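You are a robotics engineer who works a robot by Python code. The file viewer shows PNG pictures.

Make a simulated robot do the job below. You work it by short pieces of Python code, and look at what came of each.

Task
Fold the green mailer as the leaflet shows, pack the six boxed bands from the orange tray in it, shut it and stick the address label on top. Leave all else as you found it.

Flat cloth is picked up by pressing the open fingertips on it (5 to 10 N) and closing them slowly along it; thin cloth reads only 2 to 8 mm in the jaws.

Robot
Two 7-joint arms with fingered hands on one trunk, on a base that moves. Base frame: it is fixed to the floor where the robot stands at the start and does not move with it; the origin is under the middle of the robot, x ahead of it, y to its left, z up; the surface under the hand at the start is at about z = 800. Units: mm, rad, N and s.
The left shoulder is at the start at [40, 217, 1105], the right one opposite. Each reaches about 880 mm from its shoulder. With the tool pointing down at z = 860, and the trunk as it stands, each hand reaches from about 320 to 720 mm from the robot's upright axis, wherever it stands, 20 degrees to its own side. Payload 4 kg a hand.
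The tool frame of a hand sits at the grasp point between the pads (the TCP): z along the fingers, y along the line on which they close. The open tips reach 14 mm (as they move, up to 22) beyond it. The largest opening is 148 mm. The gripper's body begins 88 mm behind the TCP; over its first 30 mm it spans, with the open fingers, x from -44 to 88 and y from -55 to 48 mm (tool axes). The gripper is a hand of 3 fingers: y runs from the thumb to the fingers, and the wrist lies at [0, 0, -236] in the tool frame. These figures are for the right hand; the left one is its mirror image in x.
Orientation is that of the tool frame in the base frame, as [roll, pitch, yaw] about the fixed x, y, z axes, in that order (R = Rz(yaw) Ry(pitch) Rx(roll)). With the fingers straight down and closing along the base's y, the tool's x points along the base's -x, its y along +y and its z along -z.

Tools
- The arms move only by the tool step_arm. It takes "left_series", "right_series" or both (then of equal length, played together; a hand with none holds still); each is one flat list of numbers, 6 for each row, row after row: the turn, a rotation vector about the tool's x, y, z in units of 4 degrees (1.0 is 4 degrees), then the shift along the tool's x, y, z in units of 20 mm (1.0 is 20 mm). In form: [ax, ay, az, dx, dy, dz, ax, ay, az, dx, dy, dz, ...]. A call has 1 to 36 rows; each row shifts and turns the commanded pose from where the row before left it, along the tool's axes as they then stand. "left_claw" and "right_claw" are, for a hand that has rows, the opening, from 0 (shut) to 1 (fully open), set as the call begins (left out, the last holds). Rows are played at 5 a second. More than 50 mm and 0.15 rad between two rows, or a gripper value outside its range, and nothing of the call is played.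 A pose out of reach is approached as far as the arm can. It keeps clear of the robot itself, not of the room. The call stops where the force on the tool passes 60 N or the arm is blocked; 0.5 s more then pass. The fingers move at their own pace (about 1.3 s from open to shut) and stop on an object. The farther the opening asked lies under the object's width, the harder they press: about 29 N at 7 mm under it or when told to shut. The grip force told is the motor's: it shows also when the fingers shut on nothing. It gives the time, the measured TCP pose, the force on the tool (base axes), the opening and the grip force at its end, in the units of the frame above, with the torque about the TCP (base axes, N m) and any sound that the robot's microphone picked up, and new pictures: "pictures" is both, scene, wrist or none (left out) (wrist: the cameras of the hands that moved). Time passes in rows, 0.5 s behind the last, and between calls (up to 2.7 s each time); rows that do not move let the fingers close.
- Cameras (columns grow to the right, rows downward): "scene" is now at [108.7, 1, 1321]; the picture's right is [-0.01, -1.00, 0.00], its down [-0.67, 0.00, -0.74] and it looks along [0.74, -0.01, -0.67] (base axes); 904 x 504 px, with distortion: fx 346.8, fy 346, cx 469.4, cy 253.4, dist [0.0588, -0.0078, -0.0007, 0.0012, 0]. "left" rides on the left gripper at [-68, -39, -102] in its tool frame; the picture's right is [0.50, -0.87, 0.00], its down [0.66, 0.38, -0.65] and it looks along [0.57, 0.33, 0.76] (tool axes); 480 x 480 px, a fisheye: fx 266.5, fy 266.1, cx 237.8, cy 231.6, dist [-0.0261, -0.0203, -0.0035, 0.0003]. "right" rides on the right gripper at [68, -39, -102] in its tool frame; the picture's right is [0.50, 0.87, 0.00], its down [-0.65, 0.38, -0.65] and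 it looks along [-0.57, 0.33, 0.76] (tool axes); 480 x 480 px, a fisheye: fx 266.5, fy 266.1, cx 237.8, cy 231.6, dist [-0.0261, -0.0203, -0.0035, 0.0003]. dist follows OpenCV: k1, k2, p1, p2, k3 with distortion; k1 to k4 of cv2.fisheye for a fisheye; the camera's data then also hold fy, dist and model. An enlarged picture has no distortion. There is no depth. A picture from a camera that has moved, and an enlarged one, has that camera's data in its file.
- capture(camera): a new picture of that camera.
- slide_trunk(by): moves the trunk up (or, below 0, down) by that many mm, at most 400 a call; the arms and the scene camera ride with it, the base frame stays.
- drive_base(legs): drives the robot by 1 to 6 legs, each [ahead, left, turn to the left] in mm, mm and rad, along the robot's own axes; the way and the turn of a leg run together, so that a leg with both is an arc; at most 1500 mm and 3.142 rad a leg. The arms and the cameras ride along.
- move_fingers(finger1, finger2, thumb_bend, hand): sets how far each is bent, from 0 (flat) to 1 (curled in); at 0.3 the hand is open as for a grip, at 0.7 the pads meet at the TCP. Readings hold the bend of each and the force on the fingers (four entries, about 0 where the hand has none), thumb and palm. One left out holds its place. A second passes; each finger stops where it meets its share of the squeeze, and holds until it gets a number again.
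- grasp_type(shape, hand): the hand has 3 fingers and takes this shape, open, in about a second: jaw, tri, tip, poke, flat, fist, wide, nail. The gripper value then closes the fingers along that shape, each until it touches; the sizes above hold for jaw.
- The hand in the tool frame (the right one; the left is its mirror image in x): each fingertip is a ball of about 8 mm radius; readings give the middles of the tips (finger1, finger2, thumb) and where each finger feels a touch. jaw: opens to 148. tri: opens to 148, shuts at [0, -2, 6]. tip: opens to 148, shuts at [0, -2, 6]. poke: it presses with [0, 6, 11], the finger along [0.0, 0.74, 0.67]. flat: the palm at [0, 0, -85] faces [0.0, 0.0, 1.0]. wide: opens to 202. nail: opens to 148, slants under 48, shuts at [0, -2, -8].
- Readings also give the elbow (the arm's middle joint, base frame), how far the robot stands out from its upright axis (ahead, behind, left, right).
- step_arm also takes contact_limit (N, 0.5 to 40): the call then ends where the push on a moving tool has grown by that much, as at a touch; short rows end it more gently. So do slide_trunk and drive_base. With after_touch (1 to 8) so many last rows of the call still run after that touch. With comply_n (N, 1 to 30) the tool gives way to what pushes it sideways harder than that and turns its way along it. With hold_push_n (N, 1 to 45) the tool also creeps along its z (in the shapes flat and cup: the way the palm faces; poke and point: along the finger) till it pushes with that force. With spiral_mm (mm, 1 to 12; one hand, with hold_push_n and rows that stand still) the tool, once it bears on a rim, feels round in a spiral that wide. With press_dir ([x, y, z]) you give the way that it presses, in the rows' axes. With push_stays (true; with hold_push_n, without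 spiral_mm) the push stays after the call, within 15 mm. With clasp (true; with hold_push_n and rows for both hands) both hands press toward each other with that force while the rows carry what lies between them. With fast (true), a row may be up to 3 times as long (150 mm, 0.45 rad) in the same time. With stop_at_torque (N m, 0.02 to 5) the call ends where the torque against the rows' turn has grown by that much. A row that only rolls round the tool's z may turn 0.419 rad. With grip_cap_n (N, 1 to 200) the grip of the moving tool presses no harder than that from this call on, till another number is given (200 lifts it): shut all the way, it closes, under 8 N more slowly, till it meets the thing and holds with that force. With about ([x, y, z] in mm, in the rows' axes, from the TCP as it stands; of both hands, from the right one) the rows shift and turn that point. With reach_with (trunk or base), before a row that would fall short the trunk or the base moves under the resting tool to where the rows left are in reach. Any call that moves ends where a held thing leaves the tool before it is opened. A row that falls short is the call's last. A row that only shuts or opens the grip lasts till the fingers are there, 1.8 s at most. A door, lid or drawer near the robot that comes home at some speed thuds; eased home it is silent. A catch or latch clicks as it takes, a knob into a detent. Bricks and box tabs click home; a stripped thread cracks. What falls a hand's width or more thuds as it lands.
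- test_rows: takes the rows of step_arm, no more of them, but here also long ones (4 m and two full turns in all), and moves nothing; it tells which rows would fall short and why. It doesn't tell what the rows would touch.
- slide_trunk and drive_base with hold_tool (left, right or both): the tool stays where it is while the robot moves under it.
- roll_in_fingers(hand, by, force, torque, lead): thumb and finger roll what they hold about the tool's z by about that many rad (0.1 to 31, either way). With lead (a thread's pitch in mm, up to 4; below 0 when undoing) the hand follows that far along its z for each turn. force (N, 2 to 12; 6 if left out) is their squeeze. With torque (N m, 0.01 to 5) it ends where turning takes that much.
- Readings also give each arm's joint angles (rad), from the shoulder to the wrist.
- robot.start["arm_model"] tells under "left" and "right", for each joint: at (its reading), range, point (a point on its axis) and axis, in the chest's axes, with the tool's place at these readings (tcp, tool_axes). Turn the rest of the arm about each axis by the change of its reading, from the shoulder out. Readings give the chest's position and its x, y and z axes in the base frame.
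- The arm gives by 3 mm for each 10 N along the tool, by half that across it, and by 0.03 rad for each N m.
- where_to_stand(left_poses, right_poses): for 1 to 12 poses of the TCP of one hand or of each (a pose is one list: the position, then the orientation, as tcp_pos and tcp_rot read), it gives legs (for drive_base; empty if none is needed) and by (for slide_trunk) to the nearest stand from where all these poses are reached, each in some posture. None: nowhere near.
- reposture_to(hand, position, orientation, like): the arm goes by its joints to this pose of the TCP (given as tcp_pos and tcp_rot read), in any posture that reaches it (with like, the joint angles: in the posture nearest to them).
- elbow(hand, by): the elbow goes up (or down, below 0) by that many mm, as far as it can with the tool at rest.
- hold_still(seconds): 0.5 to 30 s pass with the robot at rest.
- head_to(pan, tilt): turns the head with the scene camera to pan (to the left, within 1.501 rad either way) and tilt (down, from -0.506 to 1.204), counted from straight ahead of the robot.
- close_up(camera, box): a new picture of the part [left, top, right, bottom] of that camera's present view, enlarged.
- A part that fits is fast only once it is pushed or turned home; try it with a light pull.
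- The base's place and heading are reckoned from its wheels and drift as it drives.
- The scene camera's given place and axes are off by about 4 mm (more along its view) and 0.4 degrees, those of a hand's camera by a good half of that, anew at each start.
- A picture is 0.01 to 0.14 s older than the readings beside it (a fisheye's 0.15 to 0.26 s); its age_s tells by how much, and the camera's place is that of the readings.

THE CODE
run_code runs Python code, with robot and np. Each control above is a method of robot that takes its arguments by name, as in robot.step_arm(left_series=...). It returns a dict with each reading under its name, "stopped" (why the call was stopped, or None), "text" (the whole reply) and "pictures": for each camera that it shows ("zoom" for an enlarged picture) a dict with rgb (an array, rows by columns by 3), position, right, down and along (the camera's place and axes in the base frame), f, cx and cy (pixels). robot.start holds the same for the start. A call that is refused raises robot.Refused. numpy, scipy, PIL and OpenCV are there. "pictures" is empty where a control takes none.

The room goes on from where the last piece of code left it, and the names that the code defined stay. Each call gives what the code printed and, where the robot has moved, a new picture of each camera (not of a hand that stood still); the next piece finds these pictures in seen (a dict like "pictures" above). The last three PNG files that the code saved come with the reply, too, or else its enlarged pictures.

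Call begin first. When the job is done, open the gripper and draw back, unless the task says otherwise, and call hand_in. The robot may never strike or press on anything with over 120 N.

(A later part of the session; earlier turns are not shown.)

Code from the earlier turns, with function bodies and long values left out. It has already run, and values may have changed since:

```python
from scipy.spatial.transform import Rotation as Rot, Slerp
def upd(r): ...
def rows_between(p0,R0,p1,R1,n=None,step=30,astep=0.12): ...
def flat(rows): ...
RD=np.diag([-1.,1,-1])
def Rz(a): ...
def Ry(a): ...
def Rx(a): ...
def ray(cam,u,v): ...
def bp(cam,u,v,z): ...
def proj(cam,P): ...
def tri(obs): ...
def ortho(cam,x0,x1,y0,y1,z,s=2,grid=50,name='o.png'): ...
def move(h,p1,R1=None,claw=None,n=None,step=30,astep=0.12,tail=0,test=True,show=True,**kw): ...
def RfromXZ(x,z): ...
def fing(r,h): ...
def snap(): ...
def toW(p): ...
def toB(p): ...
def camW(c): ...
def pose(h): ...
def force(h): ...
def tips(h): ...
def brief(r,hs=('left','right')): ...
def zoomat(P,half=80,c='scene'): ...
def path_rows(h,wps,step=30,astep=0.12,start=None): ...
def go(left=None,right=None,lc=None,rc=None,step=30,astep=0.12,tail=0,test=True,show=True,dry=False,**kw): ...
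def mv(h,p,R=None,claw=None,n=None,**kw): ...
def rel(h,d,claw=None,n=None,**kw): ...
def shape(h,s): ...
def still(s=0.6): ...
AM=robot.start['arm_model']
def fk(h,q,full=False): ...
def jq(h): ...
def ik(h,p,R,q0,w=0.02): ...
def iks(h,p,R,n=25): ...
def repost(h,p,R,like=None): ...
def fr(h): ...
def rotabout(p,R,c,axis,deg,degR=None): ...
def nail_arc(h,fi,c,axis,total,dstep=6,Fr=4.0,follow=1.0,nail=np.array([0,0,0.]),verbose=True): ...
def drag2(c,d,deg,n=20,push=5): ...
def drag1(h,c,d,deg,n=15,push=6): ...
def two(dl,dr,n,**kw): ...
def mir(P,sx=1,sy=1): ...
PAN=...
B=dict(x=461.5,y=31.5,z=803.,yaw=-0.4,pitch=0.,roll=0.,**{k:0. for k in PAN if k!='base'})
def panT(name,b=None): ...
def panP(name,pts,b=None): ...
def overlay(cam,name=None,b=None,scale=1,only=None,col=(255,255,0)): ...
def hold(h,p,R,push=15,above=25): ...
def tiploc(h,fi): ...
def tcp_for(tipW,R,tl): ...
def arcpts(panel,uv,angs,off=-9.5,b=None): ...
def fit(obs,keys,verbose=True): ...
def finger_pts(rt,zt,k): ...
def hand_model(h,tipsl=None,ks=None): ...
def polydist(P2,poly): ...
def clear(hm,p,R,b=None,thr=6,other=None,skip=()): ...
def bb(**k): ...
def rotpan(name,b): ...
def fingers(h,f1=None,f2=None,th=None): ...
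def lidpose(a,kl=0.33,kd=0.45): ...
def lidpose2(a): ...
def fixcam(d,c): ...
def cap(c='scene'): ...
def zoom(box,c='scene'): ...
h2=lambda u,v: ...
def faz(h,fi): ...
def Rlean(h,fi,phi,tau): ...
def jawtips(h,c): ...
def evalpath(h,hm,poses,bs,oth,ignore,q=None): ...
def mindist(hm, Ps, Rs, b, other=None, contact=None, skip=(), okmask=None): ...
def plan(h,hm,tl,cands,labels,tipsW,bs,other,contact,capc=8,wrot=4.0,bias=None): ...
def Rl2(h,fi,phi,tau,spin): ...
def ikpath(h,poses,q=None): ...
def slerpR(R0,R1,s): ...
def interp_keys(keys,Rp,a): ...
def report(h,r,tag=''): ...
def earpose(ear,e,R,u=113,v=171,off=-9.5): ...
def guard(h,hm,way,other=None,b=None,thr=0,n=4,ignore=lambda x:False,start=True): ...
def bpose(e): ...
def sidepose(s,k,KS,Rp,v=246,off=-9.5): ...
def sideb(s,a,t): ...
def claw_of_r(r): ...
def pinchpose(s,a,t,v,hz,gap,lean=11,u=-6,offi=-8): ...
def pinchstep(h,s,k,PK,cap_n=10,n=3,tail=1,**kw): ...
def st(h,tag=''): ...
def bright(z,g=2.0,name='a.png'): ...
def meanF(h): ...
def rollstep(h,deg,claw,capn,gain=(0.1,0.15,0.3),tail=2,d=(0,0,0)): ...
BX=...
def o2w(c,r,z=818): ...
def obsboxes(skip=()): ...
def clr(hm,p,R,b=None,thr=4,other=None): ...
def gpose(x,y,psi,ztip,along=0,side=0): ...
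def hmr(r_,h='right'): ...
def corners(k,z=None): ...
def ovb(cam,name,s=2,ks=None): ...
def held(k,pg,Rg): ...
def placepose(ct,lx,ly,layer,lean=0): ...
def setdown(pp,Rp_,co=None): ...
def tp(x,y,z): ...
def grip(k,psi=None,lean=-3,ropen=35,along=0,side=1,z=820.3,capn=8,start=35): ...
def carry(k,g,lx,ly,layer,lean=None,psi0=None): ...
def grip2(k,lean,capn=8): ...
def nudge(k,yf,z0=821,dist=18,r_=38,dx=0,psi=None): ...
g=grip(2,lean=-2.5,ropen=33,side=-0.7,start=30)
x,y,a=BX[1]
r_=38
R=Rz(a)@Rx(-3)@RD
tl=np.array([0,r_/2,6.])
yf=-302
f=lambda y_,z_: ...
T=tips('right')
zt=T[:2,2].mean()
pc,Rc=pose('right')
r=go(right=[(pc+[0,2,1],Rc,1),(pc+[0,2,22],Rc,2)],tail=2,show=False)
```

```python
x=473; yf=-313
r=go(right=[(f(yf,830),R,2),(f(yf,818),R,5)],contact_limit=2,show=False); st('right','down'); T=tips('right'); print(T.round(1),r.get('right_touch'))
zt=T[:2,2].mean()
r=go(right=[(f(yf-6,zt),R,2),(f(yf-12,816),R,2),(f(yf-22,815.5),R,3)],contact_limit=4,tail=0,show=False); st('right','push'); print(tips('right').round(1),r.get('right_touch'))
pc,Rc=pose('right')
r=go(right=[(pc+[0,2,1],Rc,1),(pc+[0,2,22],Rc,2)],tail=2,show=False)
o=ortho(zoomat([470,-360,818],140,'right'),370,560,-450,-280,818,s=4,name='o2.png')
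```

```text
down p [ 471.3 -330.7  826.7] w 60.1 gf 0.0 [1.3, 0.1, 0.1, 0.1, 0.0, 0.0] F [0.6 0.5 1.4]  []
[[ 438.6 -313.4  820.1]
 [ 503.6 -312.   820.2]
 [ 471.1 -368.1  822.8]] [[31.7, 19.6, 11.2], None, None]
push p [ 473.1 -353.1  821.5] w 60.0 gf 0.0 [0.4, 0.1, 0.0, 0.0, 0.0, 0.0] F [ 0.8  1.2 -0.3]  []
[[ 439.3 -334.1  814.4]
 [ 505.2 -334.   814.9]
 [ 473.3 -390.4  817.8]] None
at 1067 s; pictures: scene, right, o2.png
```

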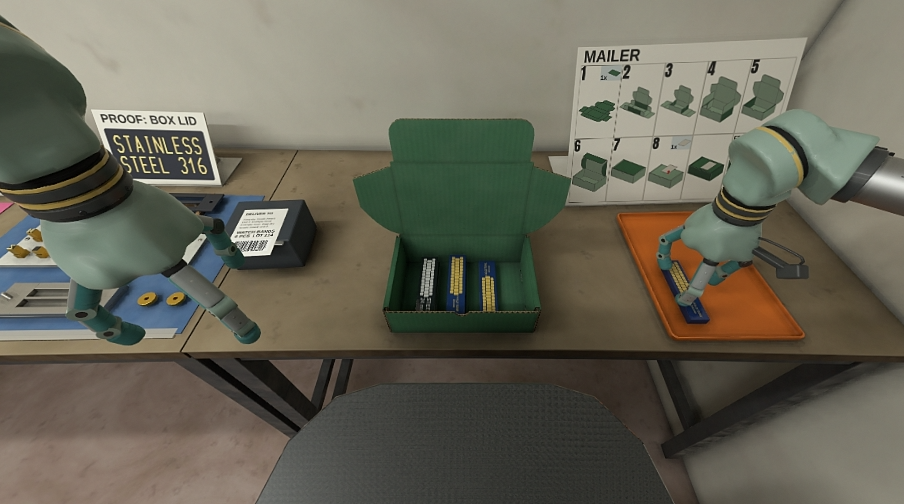

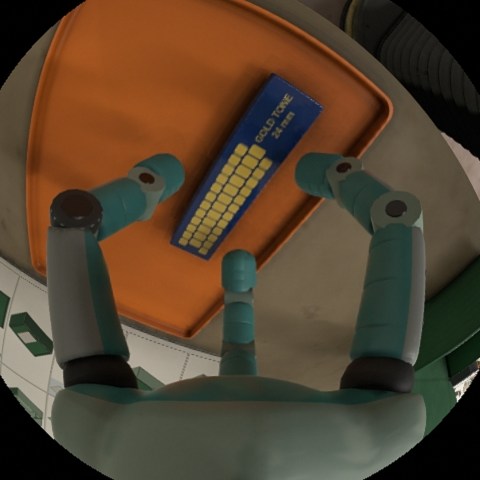

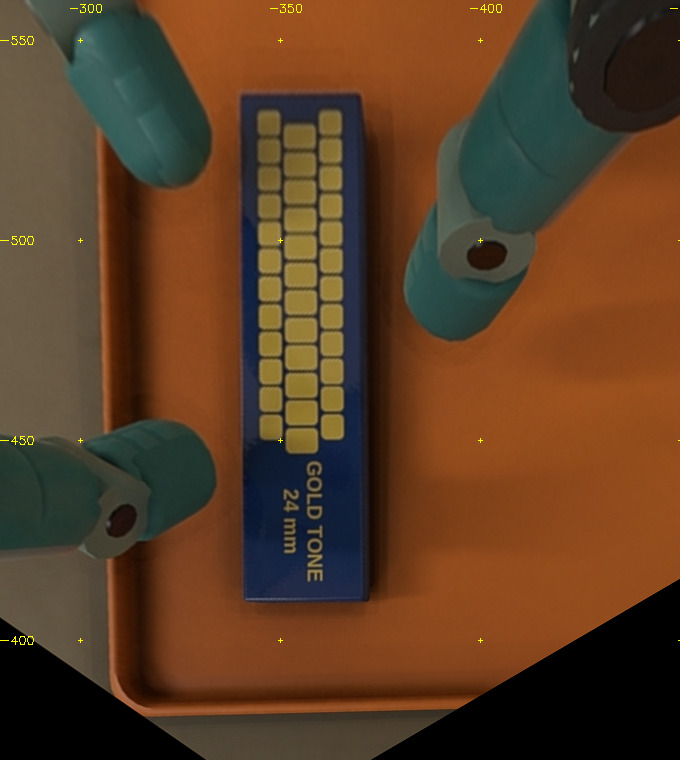

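```python
BX[1]=[473.2,-355.3,0.5]; obsboxes()
g=grip(1,lean=-2.5,ropen=34,side=0.5,start=22)
if g:
    print(g); r=carry(1,g,4.5,-45,1,lean=-3)
    r=go(right=[(np.array([430,-230,950.]),RD),(np.array([340,-400,950.]),RD)],tail=2,show=False)
    z=zoomat(panP('base',[0,0,30]),110,'scene')
    o=ortho(z,370,560,-110,160,B['z']+26.8,s=4,name='o.png')
    c=cap('scene'); overlay(c,'ov.png',B,2)
```

```text
down p [ 474.  -349.1  820.3] w 53.4 gf 0.1 [1.0, 0.0, 0.0, 0.0, 0.0, 0.0] F [0.3 0.  1.2]  []
    [ 0.9 -1.8  0. ]
grip p [ 473.8 -349.6  819.9] w 35.2 gf 7.9 [5.1, 4.6, 0.0, 0.0, 9.6, 0.1] F [-0.  -0.1  1. ]  []
    [[16.9, 7.1, 5.6], [-17.3, 6.9, 5.7], [-0.3, -23.0, 6.6]]
lift p [ 472.4 -347.8  865.2] w 34.1 gf 8.1 [5.3, 3.8, 0.0, 0.0, 9.0, 0.0] F [ 0.5  0.5 -0.7]  []
    [[15.6, 7.3, 5.4], [-16.8, 6.8, 5.0], [-0.6, -23.4, 6.0]]
(array([ 0.66, -8.2 ,  8.86]), -2.5)
above p [471.3 -10.1 841.1] w 34.0 gf 8.4 [5.1, 3.9, 0.1, 0.0, 9.0, 0.0] F [-0.5  0.9 -1.2]  []
    [[15.1, 6.3, 5.4], [-16.2, 6.6, 4.9], [-0.6, -22.9, 5.9]]
down p [473.1 -13.1 832.9] w 34.5 gf 8.0 [5.4, 4.6, 0.0, 0.1, 9.6, 0.0] F [0.1 0.5 1. ] stopped in row 4 (right hand): the force on the tool changed by as much as was asked; the commanded pose now lies on the row's line, as far along as the tool got []
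open p [473.  -12.6 832.5] w 51.4 gf 0.1 [0.0, 0.0, 0.0, 0.0, 0.0, 0.0] F [0.1 0.2 0.2]  []
up p [474.2 -14.1 853.5] w 51.4 gf 0.0 [0.1, 0.1, 0.1, 0.0, 0.0, 0.1] F [-0.2 -0.5  0.3]  []
at 1088 s; pictures: scene, right, o.png, ov.png
```

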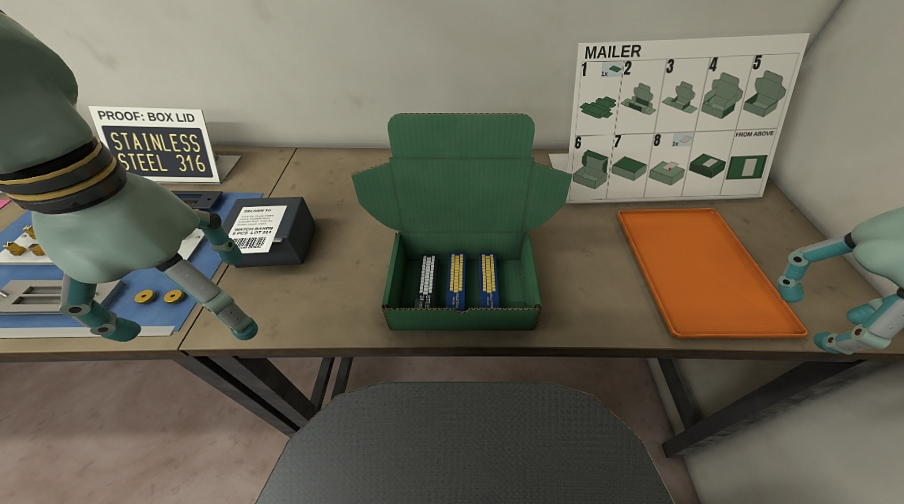

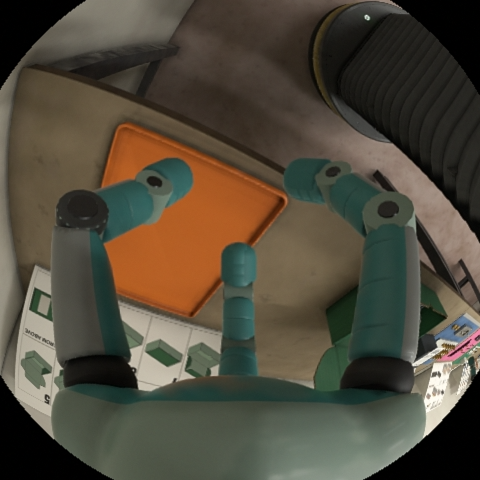

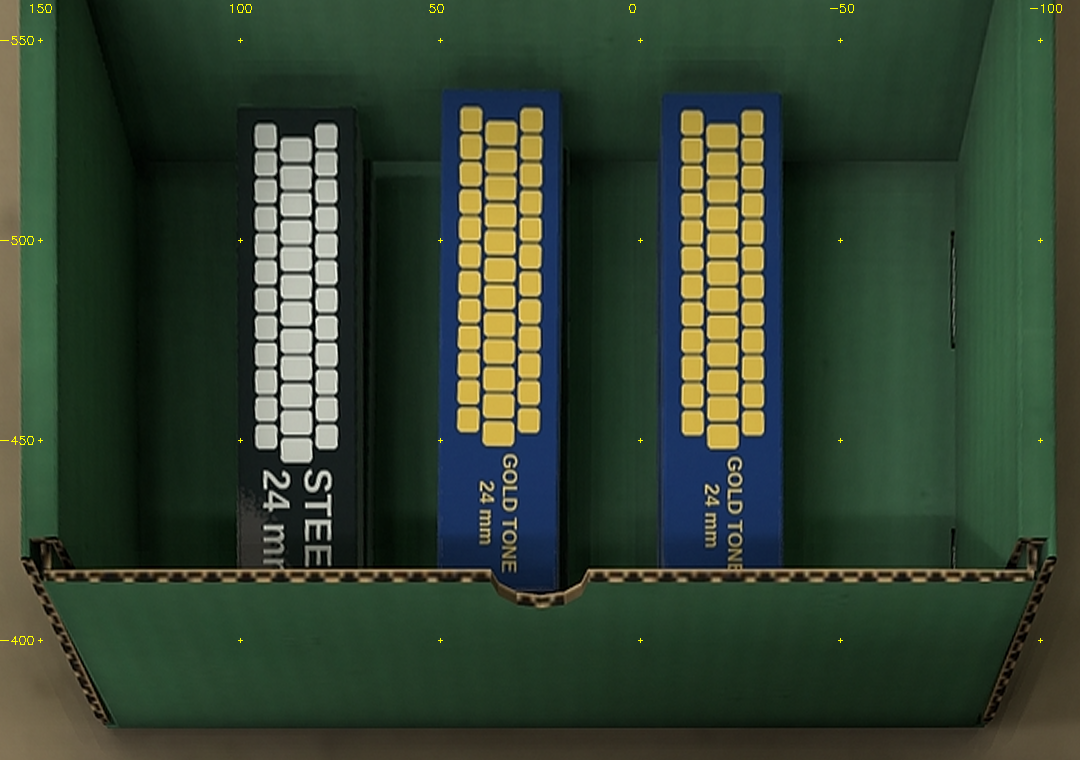

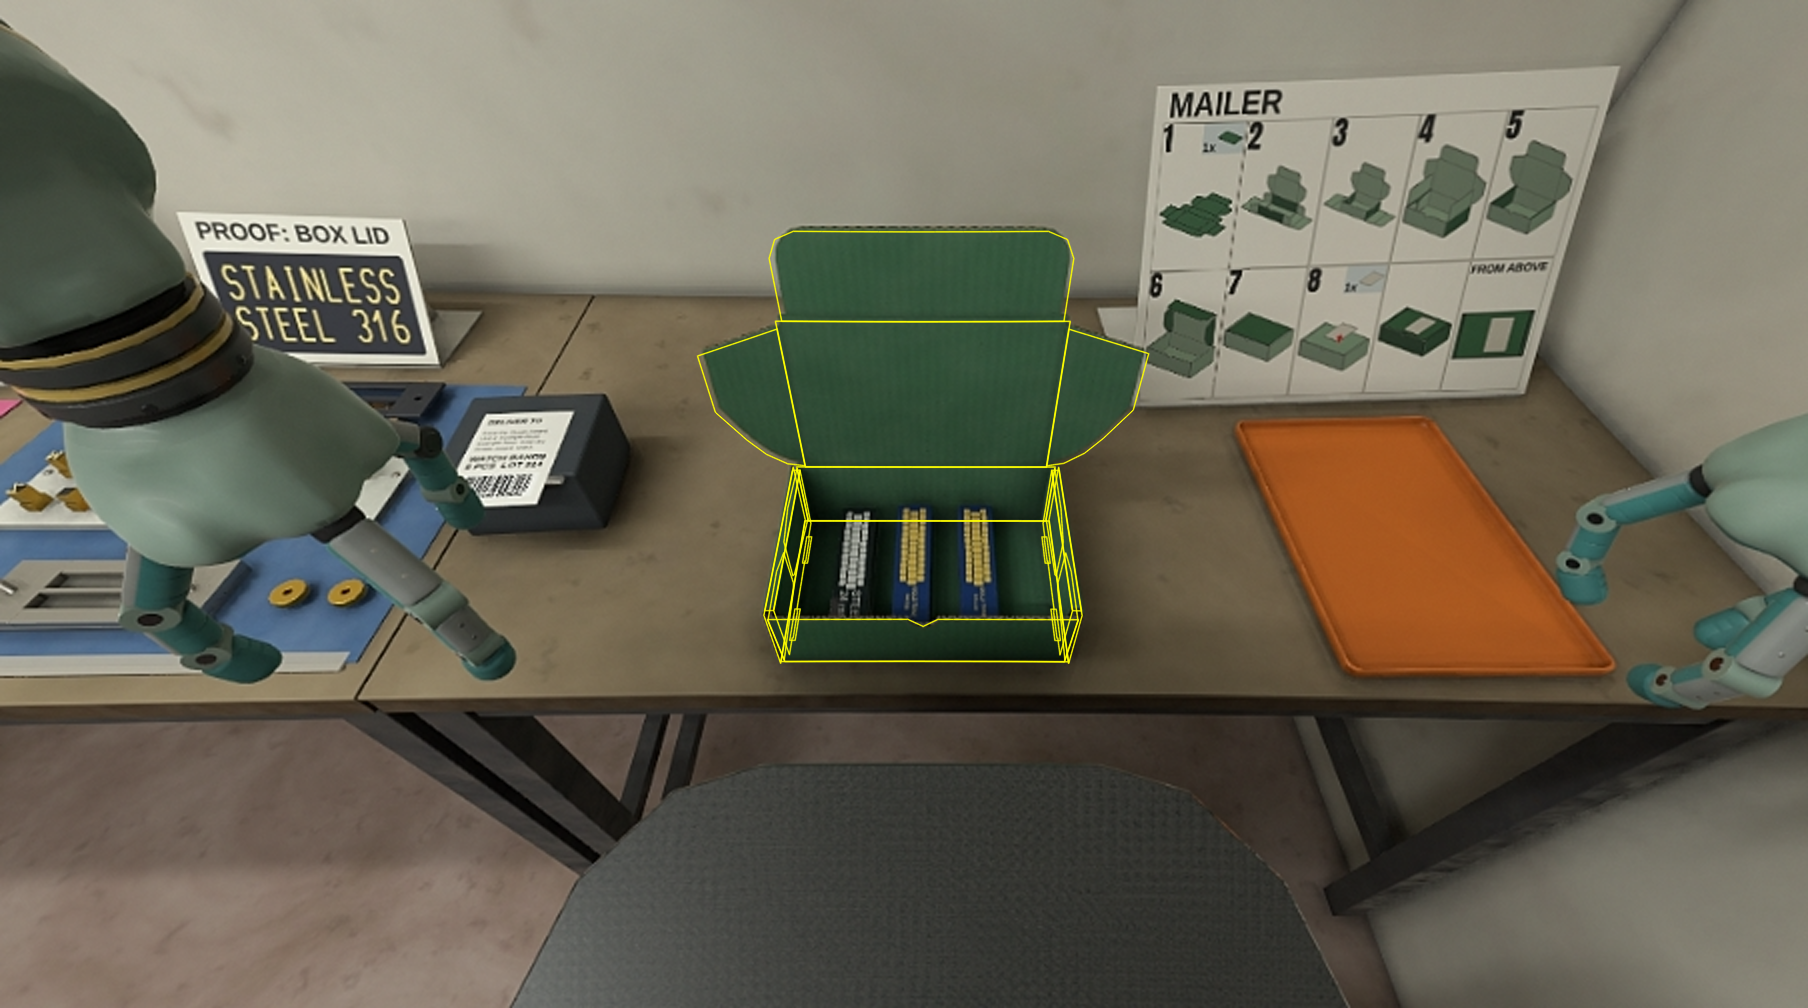

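```python
BX[1]=[474,-20.5,0]; obsboxes()
print(PAN['tuck'],PAN['dustR'],PAN['lid'],sep='\n')
def tuckpose(th,a,u=42,v=-83,beta=12,lead=0,back=0):
    b=bb(lid=th,tuck=a); Rk,t=panT('tuck',b)
    c=panP('tuck',[292.5+u,v,-1],b)
    yv=-Rk[:,2]; zv=np.cos(np.radians(beta))*Rk[:,1]-np.sin(np.radians(beta))*Rk[:,0]
    R=np.stack([np.cross(yv,zv),yv,zv],1)
    R=Rot.from_rotvec(-Rk[:,1]*np.radians(lead)).as_matrix()@R
    return c-R@np.array([0,-2,6+back]),R,b
TK=[(0,0),(6,5),(11,15),(15,30),(17,45),(18,60),(18,75),(18,90),(18,103)]
hm0=hand_model('right',jawtips('right',0))
for th,a in TK:
    p,R,b=tuckpose(th,a); print(th,a,p.round(0),(p-236*R[:,2]).round(0),clr(hm0,p,R,b,thr=10)[:7])
print(ikpath('right',[tuckpose(th,a)[:2] for th,a in TK],q=jq('right')))
print(AM['right']['range'])
```

```text
('lid', (292.5, 0), (0, -1), [(292.5, 101), (340, 101), (353, 95), (358.5, 82), (358.5, -82), (353, -95), (340, -101), (292.5, -101)])
('lid', (0, -105.5), (-1, 0), [(148, -105.5), (151, -120), (163, -136), (180, -149), (210.5, -167.5), (264.5, -167.5), (286, -105.5)])
('back', (146.5, 0), (0, -1), [(146.5, 105.5), (292.5, 105.5), (292.5, -105.5), (146.5, -105.5)])
0 0 [ 549.  -64. 1064.] [ 550. -295. 1113.] [('tuck', 'f2d', -7), ('tuck', 'f1d', -5), ('tuck', 'f0d', -5), ('tuck', 'f0m', 1), ('tuck', 'f1m', 1), ('tuck', 'f2m', 7)]
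6 5 [ 525.  -64. 1063.] [ 517. -295. 1112.] [('tuck', 'f2d', -6), ('tuck', 'f1d', -5), ('tuck', 'f0d', -5), ('tuck', 'f0m', 1), ('tuck', 'f1m', 1), ('tuck', 'f2m', 7)]
11 15 [ 502.  -64. 1059.] [ 481. -295. 1104.] [('tuck', 'f2d', -6), ('tuck', 'f1d', -5), ('tuck', 'f0d', -5), ('tuck', 'f0m', 1), ('tuck', 'f1m', 1), ('tuck', 'f2m', 7)]
15 30 [ 480.  -64. 1050.] [ 445. -295. 1085.] [('tuck', 'f2d', -6), ('tuck', 'f1d', -5), ('tuck', 'f0d', -5), ('tuck', 'f0m', 1), ('tuck', 'f1m', 1), ('tuck', 'f2m', 7)]
17 45 [ 466.  -64. 1039.] [ 423. -295. 1063.] [('tuck', 'f2d', -6), ('tuck', 'f1d', -5), ('tuck', 'f0d', -5), ('tuck', 'f0m', 1), ('tuck', 'f1m', 1), ('tuck', 'f2m', 7)]
18 60 [ 459.  -64. 1027.] [ 411. -295. 1038.] [('tuck', 'f2d', -7), ('tuck', 'f1d', -5), ('tuck', 'f0d', -5), ('tuck', 'f0m', 1), ('tuck', 'f1m', 1), ('tuck', 'f2m', 7)]
18 75 [ 457.  -64. 1016.] [ 408. -295. 1014.] [('tuck', 'f2d', -6), ('tuck', 'f1d', -5), ('tuck', 'f0d', -5), ('tuck', 'f0m', 1), ('tuck', 'f1m', 1), ('tuck', 'f2m', 7)]
18 90 [ 458.  -64. 1005.] [ 411. -295.  990.] [('tuck', 'f2d', -6), ('tuck', 'f1d', -5), ('tuck', 'f0d', -5), ('tuck', 'f0m', 1), ('tuck', 'f1m', 1), ('tuck', 'f2m', 7)]
18 103 [461. -64. 995.] [ 419. -295.  971.] [('tuck', 'f2d', -6), ('tuck', 'f1d', -5), ('tuck', 'f0d', -5), ('tuck', 'f0m', 1), ('tuck', 'f1m', 1), ('tuck', 'f2m', 7)]
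[(0.01, 3.0), (0.1, 2.9), (0.25, 2.8), (0.48, 2.5), (0.4, 2.3), (0.37, 2.0), (0.38, 1.7), (0.41, 1.3), (0.46, 1.1)]
[[-1.15192, 2.96706], [-0.40143, 2.56563], [-2.56563, 2.56563], [0.03491, 2.51327], [-2.86234, 2.86234], [-2.86234, 2.86234], [-3.00197, 3.00197]]
at 1088 s; pictures: none, as the robot has not moved
```

```python
p0,R0,b0=tuckpose(0,0,lead=14)
pa=p0-R0[:,2]*75
way=[(np.array([380,-330,1030.]),Rx(35)@Rz(-15)@RD),(np.array([470,-220,1075.]),Rx(68)@Rz(-50)@RD),(pa,R0)]
hm3=hand_model('right',jawtips('right',0.3))
guard('right',hm3,way,thr=10)
go(right=way+[(p0,R0)],dry=True)
r=go(right=way,rc=0.3,step=30,astep=0.12,tail=3,grip_cap_n=200); print(jq('right'),[l for l in r['text'].split('\n') if 'stands out' in l or 'elbow' in l])
overlay(cap('right'),'ov.png',B,2)
```

```text
every row is in reach
right fingertips at the last pose, as now bent (base frame): [[650.0, -140.0, 1093.0], [661.0, -153.0, 1040.0], [606.0, -141.0, 1055.0]]
t 1092.3 stopped: None
  R p [ 545.6 -139.6 1078.9] z [ 0.05  0.98 -0.2 ] y [ 0.98 -0.    0.22] F [ 0.4 -0.1  0.2] w 44.2 gf 0.1 ff [0.0, 0.1, 0.1, 0.0, 0.1, 0.0]
[ 1.54  1.   -1.43  1.57 -0.67  1.18  2.87] ['left_elbow: [384.1, 500.4, 1156.1]', 'right_elbow: [325.5, -547.3, 1099.3]', 'stands out: [578.0, 276.0, 601.0, 578.0]']
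at 1092 s; pictures: scene, right, ov.png
```

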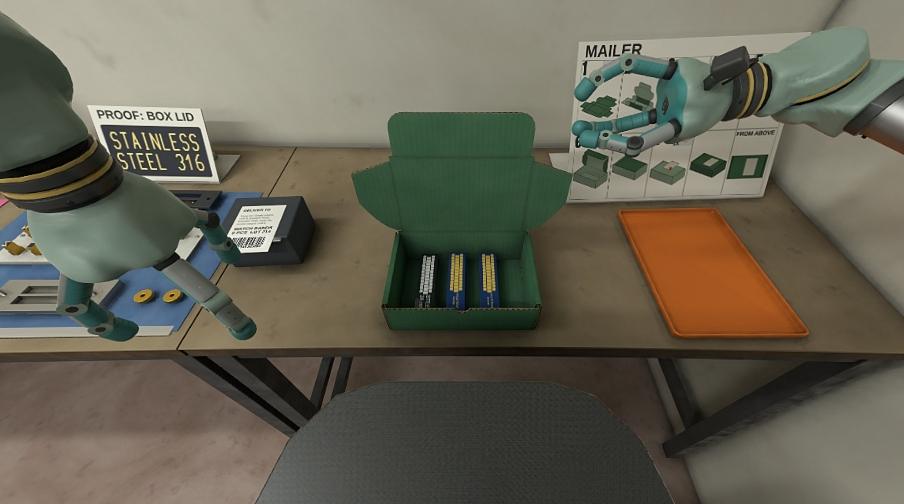

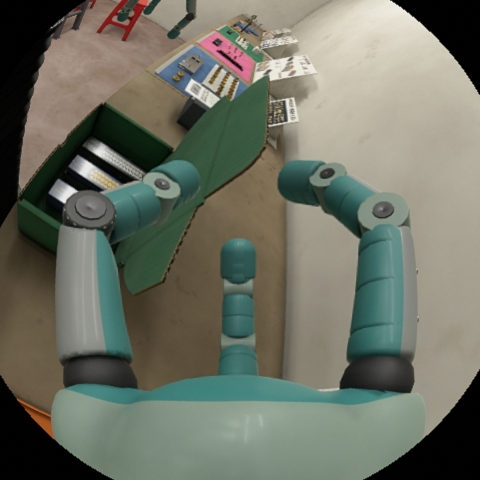

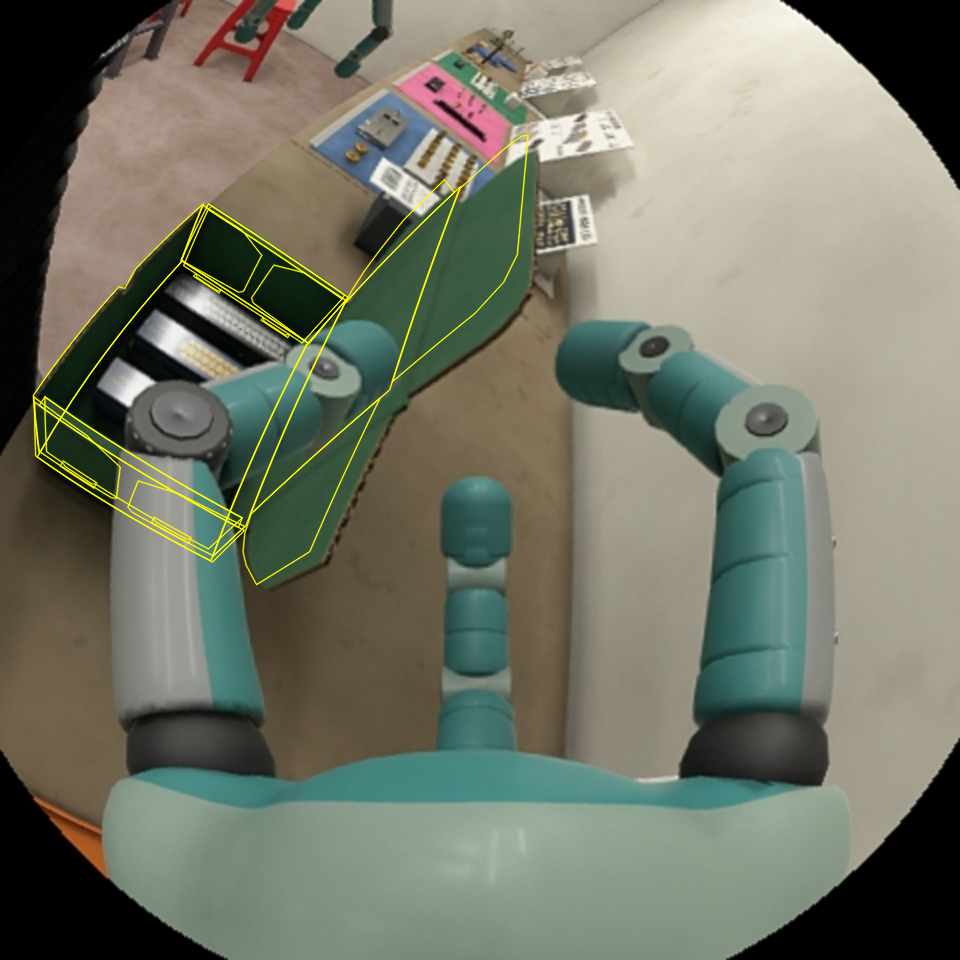

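```python
cr=cap('right'); b=bb(lid=-2,tuck=0,dustR=0,dustL=2)
overlay(cr,'ov.png',b,2)
z=zoomat(panP('lid',[260,0,0]),150,'scene'); overlay(z,'ov2.png',b,2)
```

```text
at 1092 s; pictures: ov.png, ov2.png
```

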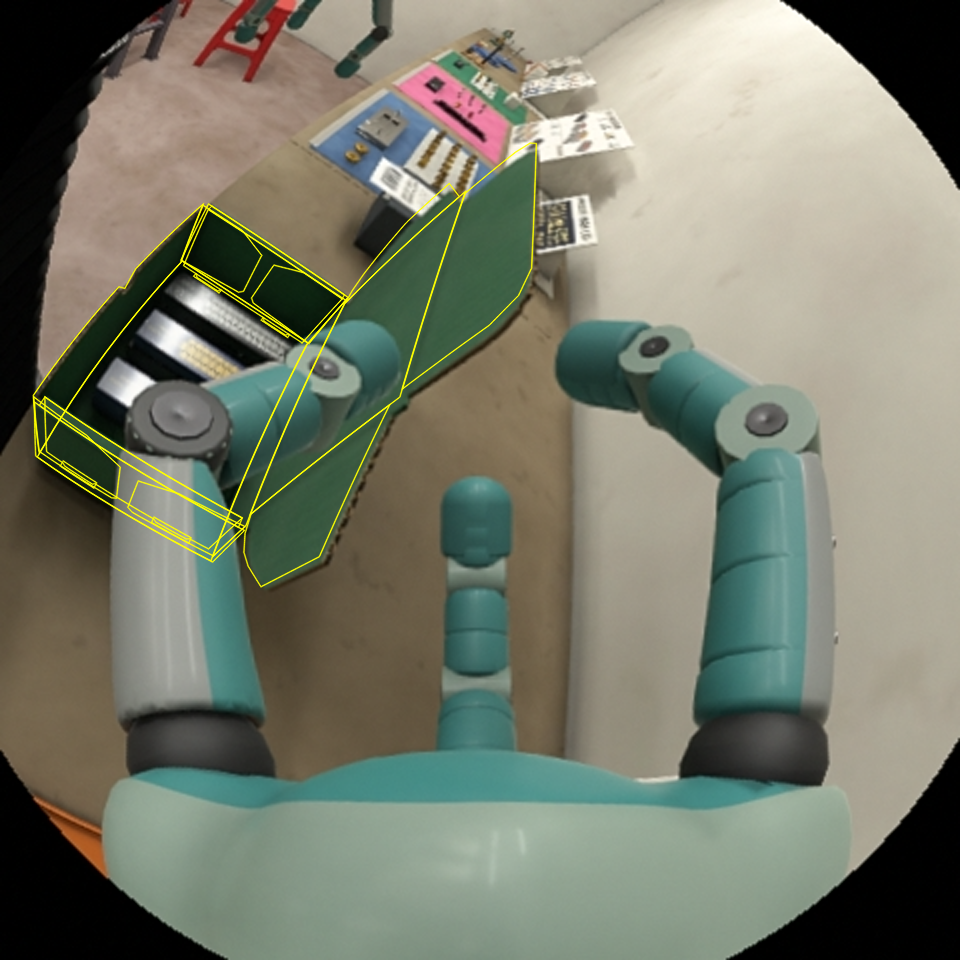

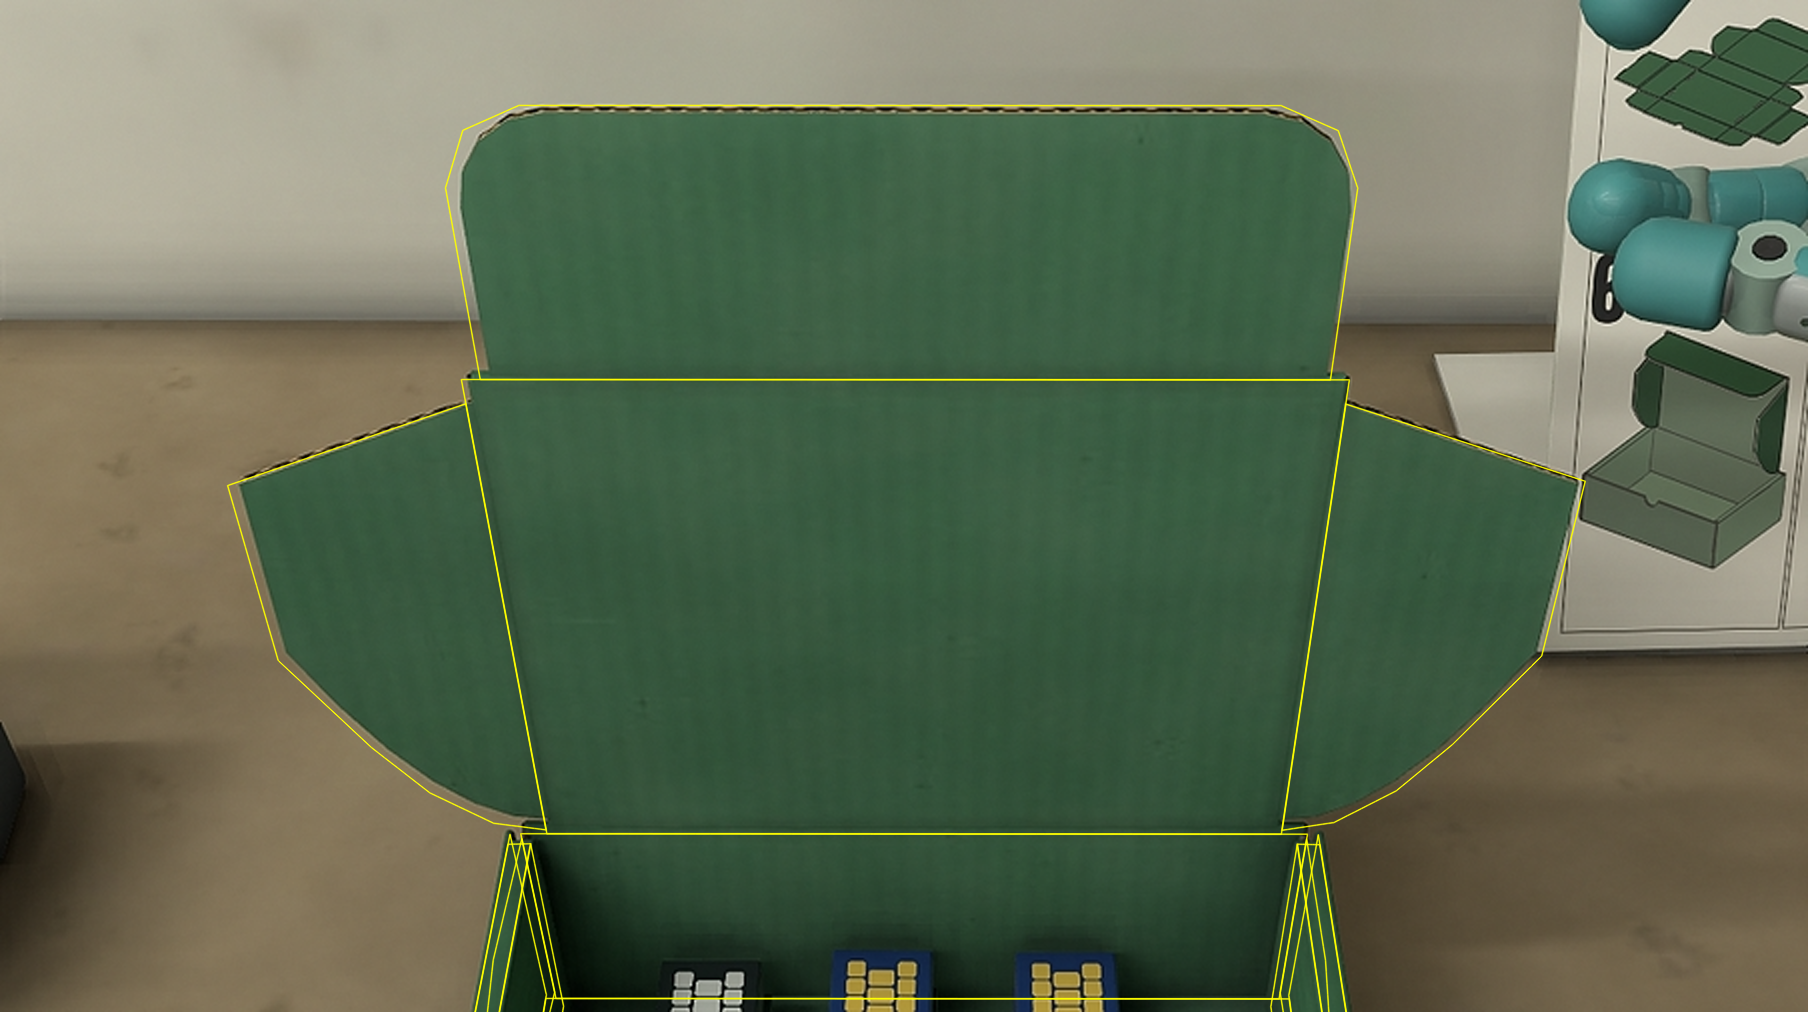

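```python
B.update(back=88.5,lid=-1.5,tuck=0,dustL=2,dustR=0)
TP=dict(u=40,v=-80)
p0,R0,b0=tuckpose(-1.5,0,lead=14,**TP)
print(clr(hm3,p0,R0,B,thr=8))
r=go(right=[(p0-R0[:,2]*40,R0),(p0,R0,5)],contact_limit=3,show=False); st('right','in')
if not r['stopped']:
    r=upd(robot.step_arm(right_series=[0]*6*5,right_claw=0,grip_cap_n=20)); st('right','pinch'); print(r.get('right_touch'),r['right_fingertips'])
overlay(cap('right'),'ov.png',B,2)
```

```text
[('tuck', 'f0d', 1)]
in p [ 557.5  -58.8 1062.5] w 44.2 gf 0.0 [0.0, 0.0, 0.0, 0.0, 0.1, 0.1] F [-0.   0.4  0.8]  []
pinch p [ 555.2  -59.8 1062.5] w 8.8 gf 20.0 [9.5, 16.8, 0.0, 0.0, 26.3, 0.0] F [-0.2  0.1  0.1]  []
[[9.8, 2.7, 1.0], [-3.6, -0.2, 3.8], [-1.0, -2.9, 5.0]] [[8.2, 7.7, 1.3], [-5.3, 5.2, 4.5], [0.1, -7.2, 4.7]]
at 1100 s; pictures: scene, right, ov.png
```

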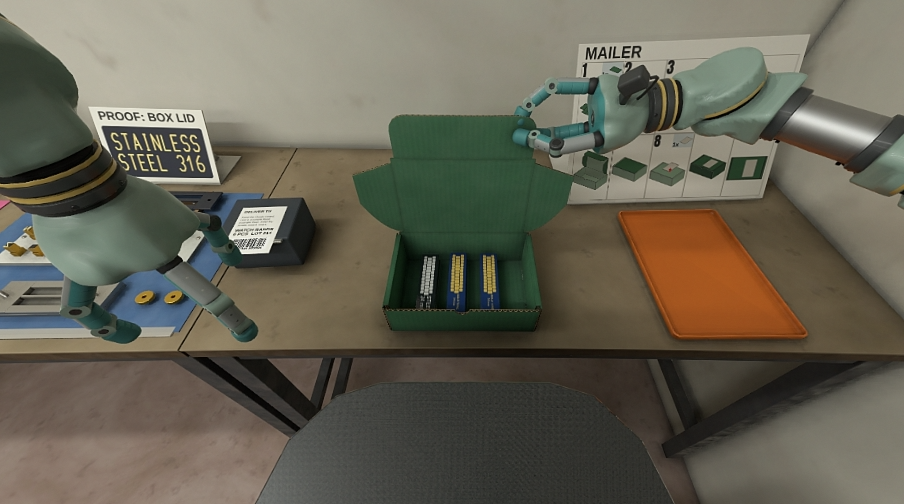

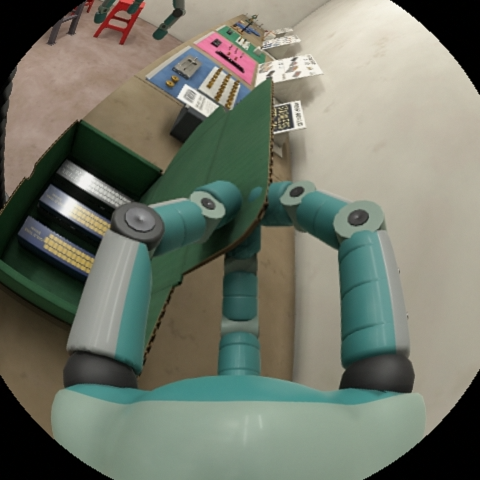

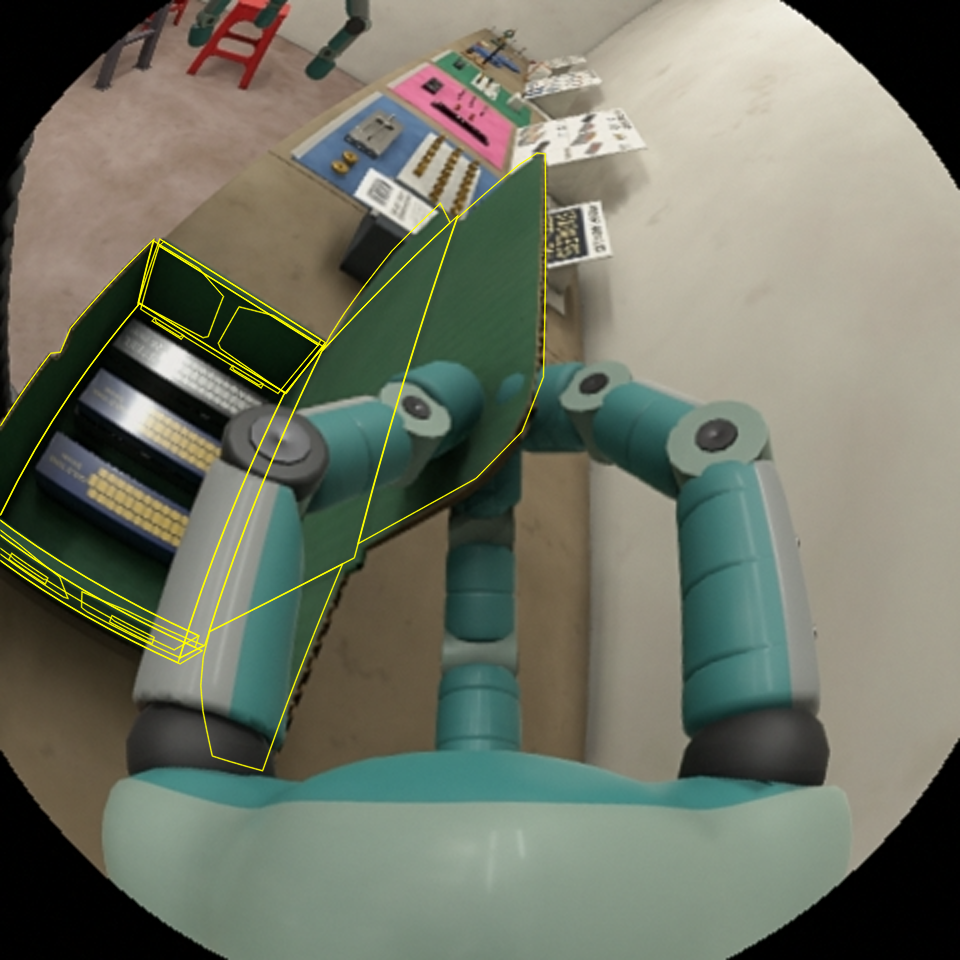

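```python
def tk(th,a,lead=12,n=3,**kw):
    p,R,b=tuckpose(th,a,lead=lead,**TP)
    r=go(right=[(p,R,n)],tail=0,show=False,**kw); st('right','th %d a %d'%(th,a)); return r,b
for th,a in [(3,3),(7,8),(11,15),(14,23),(16,32)]:
    r,b=tk(th,a)
    if r['stopped'] or np.linalg.norm(force('right'))>10: break
print(r.get('right_touch'))
overlay(cap('right'),'ov.png',b,2); overlay(cap('scene'),'ov2.png',b,2)
```

```text
th 3 a 3 p [ 540.   -60.8 1061. ] w 8.7 gf 20.3 [9.8, 17.3, 0.0, 0.0, 26.5, 0.0] F [-0.8 -0.3 -2.4]  []
th 7 a 8 p [ 522.   -62.7 1062.2] w 8.7 gf 19.6 [10.9, 16.7, 0.1, 0.0, 27.5, 0.0] F [-0.  -0.8 -3.2]  []
th 11 a 15 p [ 505.1  -60.6 1057.5] w 8.1 gf 20.2 [12.6, 16.7, 0.0, 0.0, 29.5, 0.0] F [-0.3 -1.5 -1.9]  []
th 14 a 23 p [ 490.2  -60.7 1054.7] w 8.0 gf 19.9 [13.9, 16.7, 0.0, 0.0, 30.6, 0.0] F [ 0.6 -1.2 -1.3]  []
th 16 a 32 p [ 478.1  -60.5 1048.9] w 8.0 gf 20.0 [14.2, 17.2, 0.0, 0.0, 30.6, 0.0] F [-1.  -0.4  2.5]  []
[[12.5, 5.1, 0.9], [-3.3, -0.9, 4.3], [-2.2, -2.5, 6.4]]
at 1108 s; pictures: scene, right, ov.png, ov2.png
```

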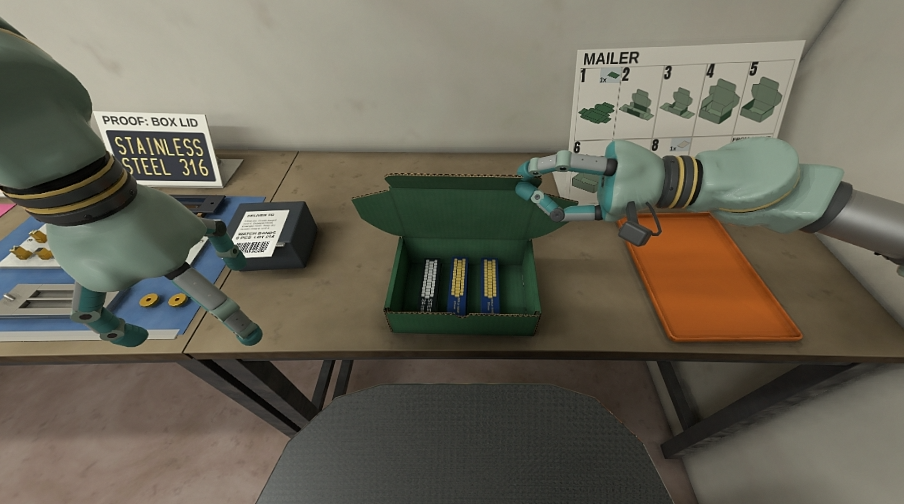

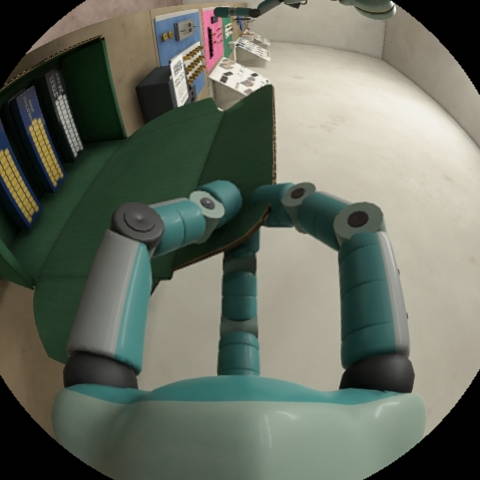

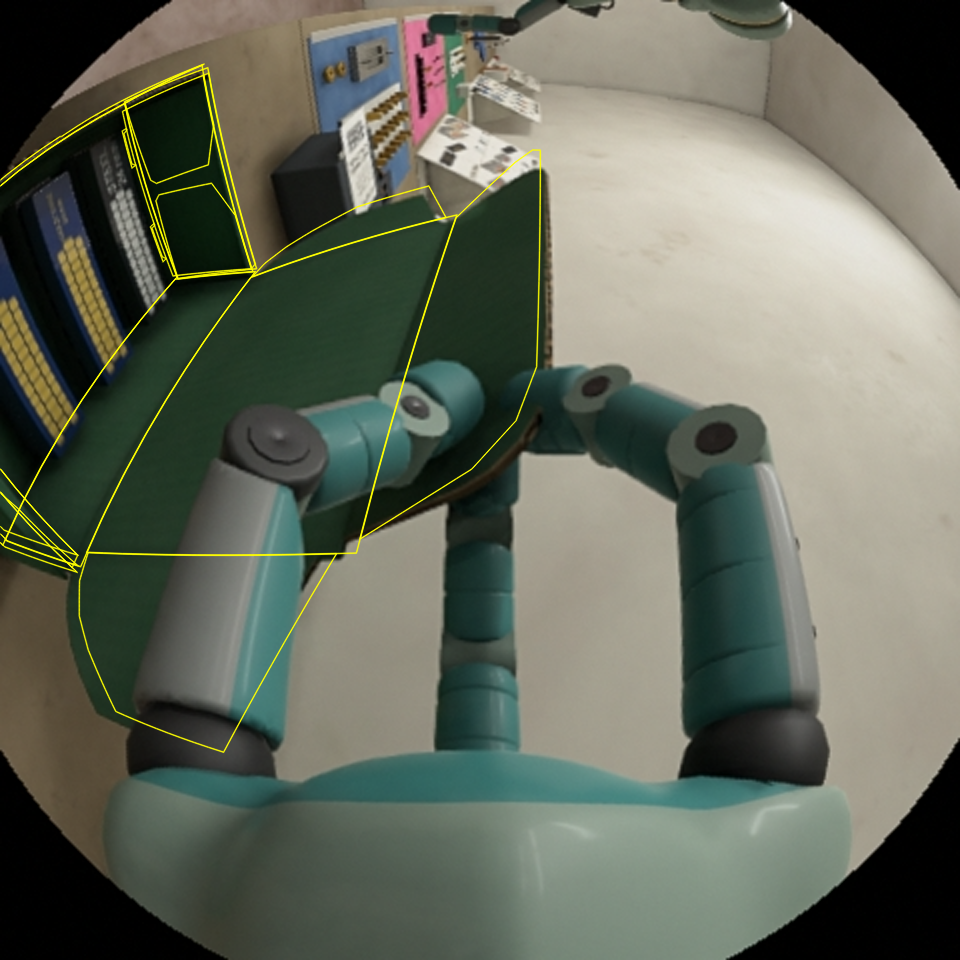

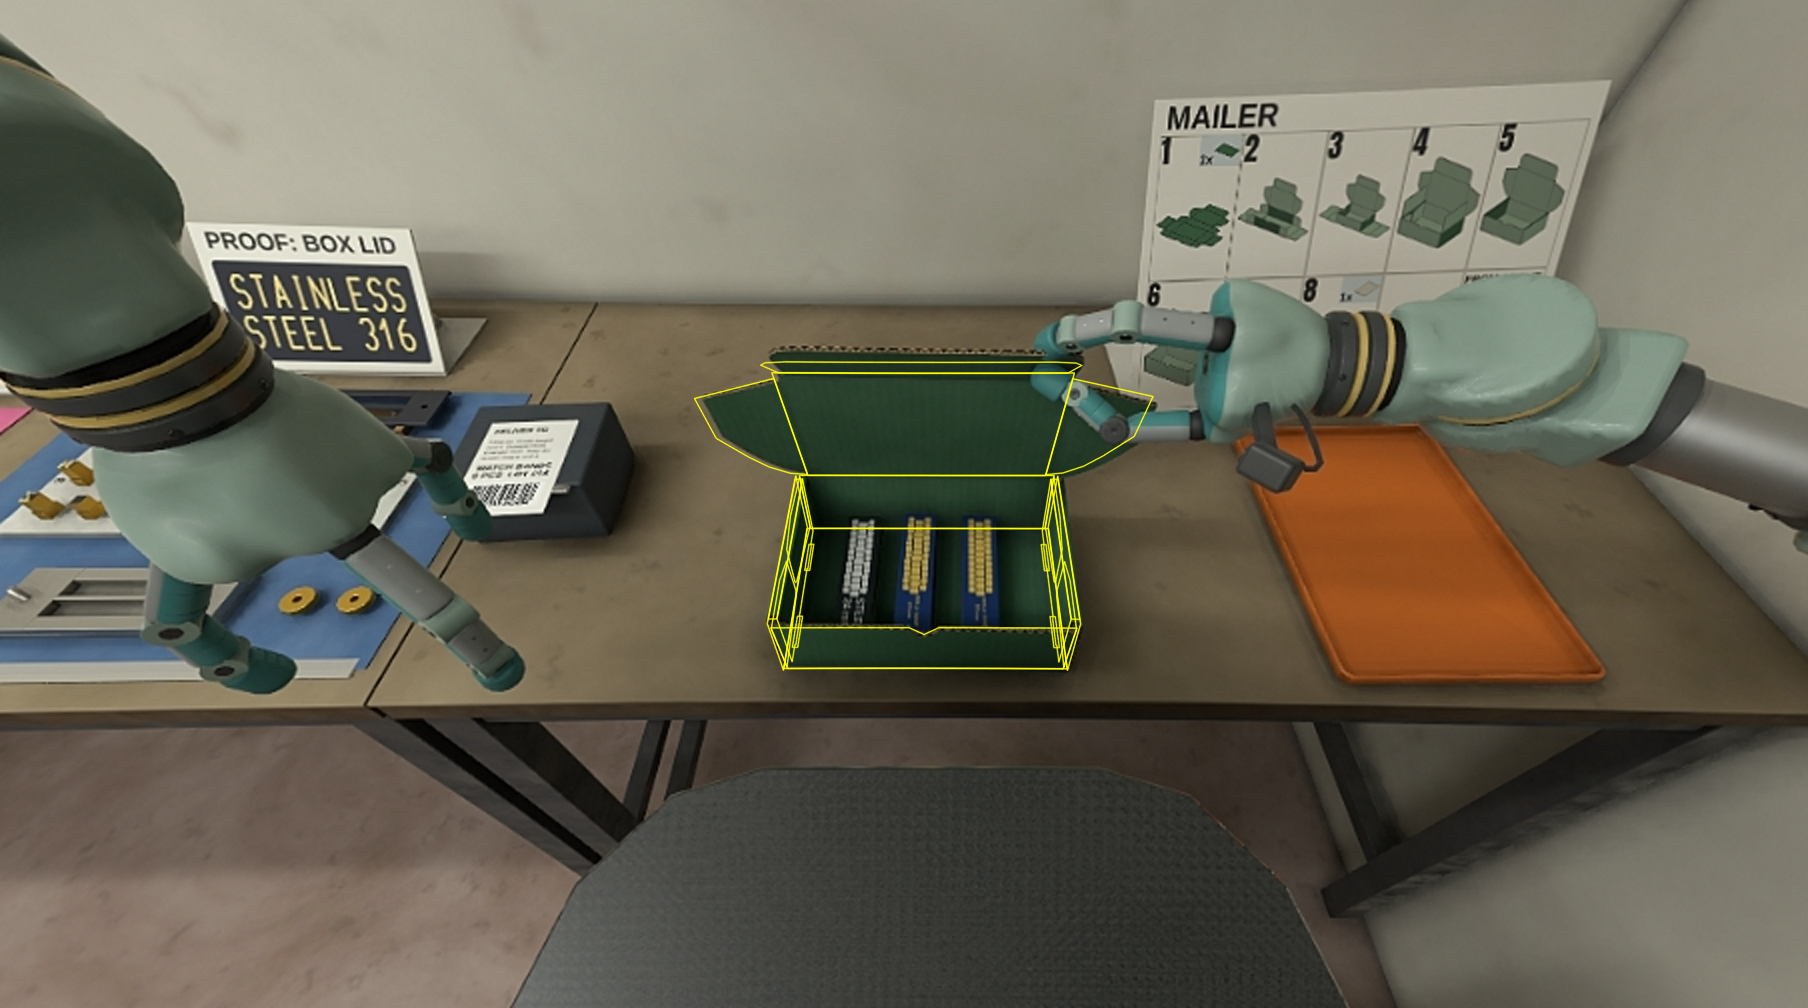

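```python
for th,a in [(17,42),(18,53),(19,65),(19,78),(19,90)]:
    r,b=tk(th,a,lead=10)
    if r['stopped'] or np.linalg.norm(force('right'))>10: break
print(r.get('right_touch'))
overlay(cap('right'),'ov.png',b,2); overlay(cap('scene'),'ov2.png',b,2)
```

```text
th 17 a 42 p [ 470.4  -60.7 1038.9] w 8.3 gf 19.9 [11.7, 18.2, 0.0, 0.1, 26.3, 0.0] F [-2.9  1.2  6.1]  []
th 18 a 53 p [ 464.6  -61.7 1032.2] w 8.3 gf 19.6 [11.4, 17.6, 0.1, 0.1, 25.8, 0.0] F [-1.2  2.8  4.7]  []
th 19 a 65 p [ 456.8  -60.8 1020.6] w 8.4 gf 20.2 [11.4, 17.6, 0.0, 0.0, 26.4, 0.0] F [-0.7  2.   2.3]  []
th 19 a 78 p [ 459.   -61.8 1012.2] w 8.4 gf 20.1 [11.1, 17.2, 0.1, 0.0, 26.5, 0.0] F [-1.5  4.1  1.6]  []
th 19 a 90 p [ 459.1  -61.7 1004. ] w 8.4 gf 19.9 [11.7, 16.9, 0.1, 0.0, 27.7, 0.1] F [-0.2  0.5  0.5]  []
[[11.1, 3.9, 2.6], [-3.6, 0.0, 2.7], [-1.0, -3.1, 4.4]]
at 1114 s; pictures: scene, right, ov.png, ov2.png
```

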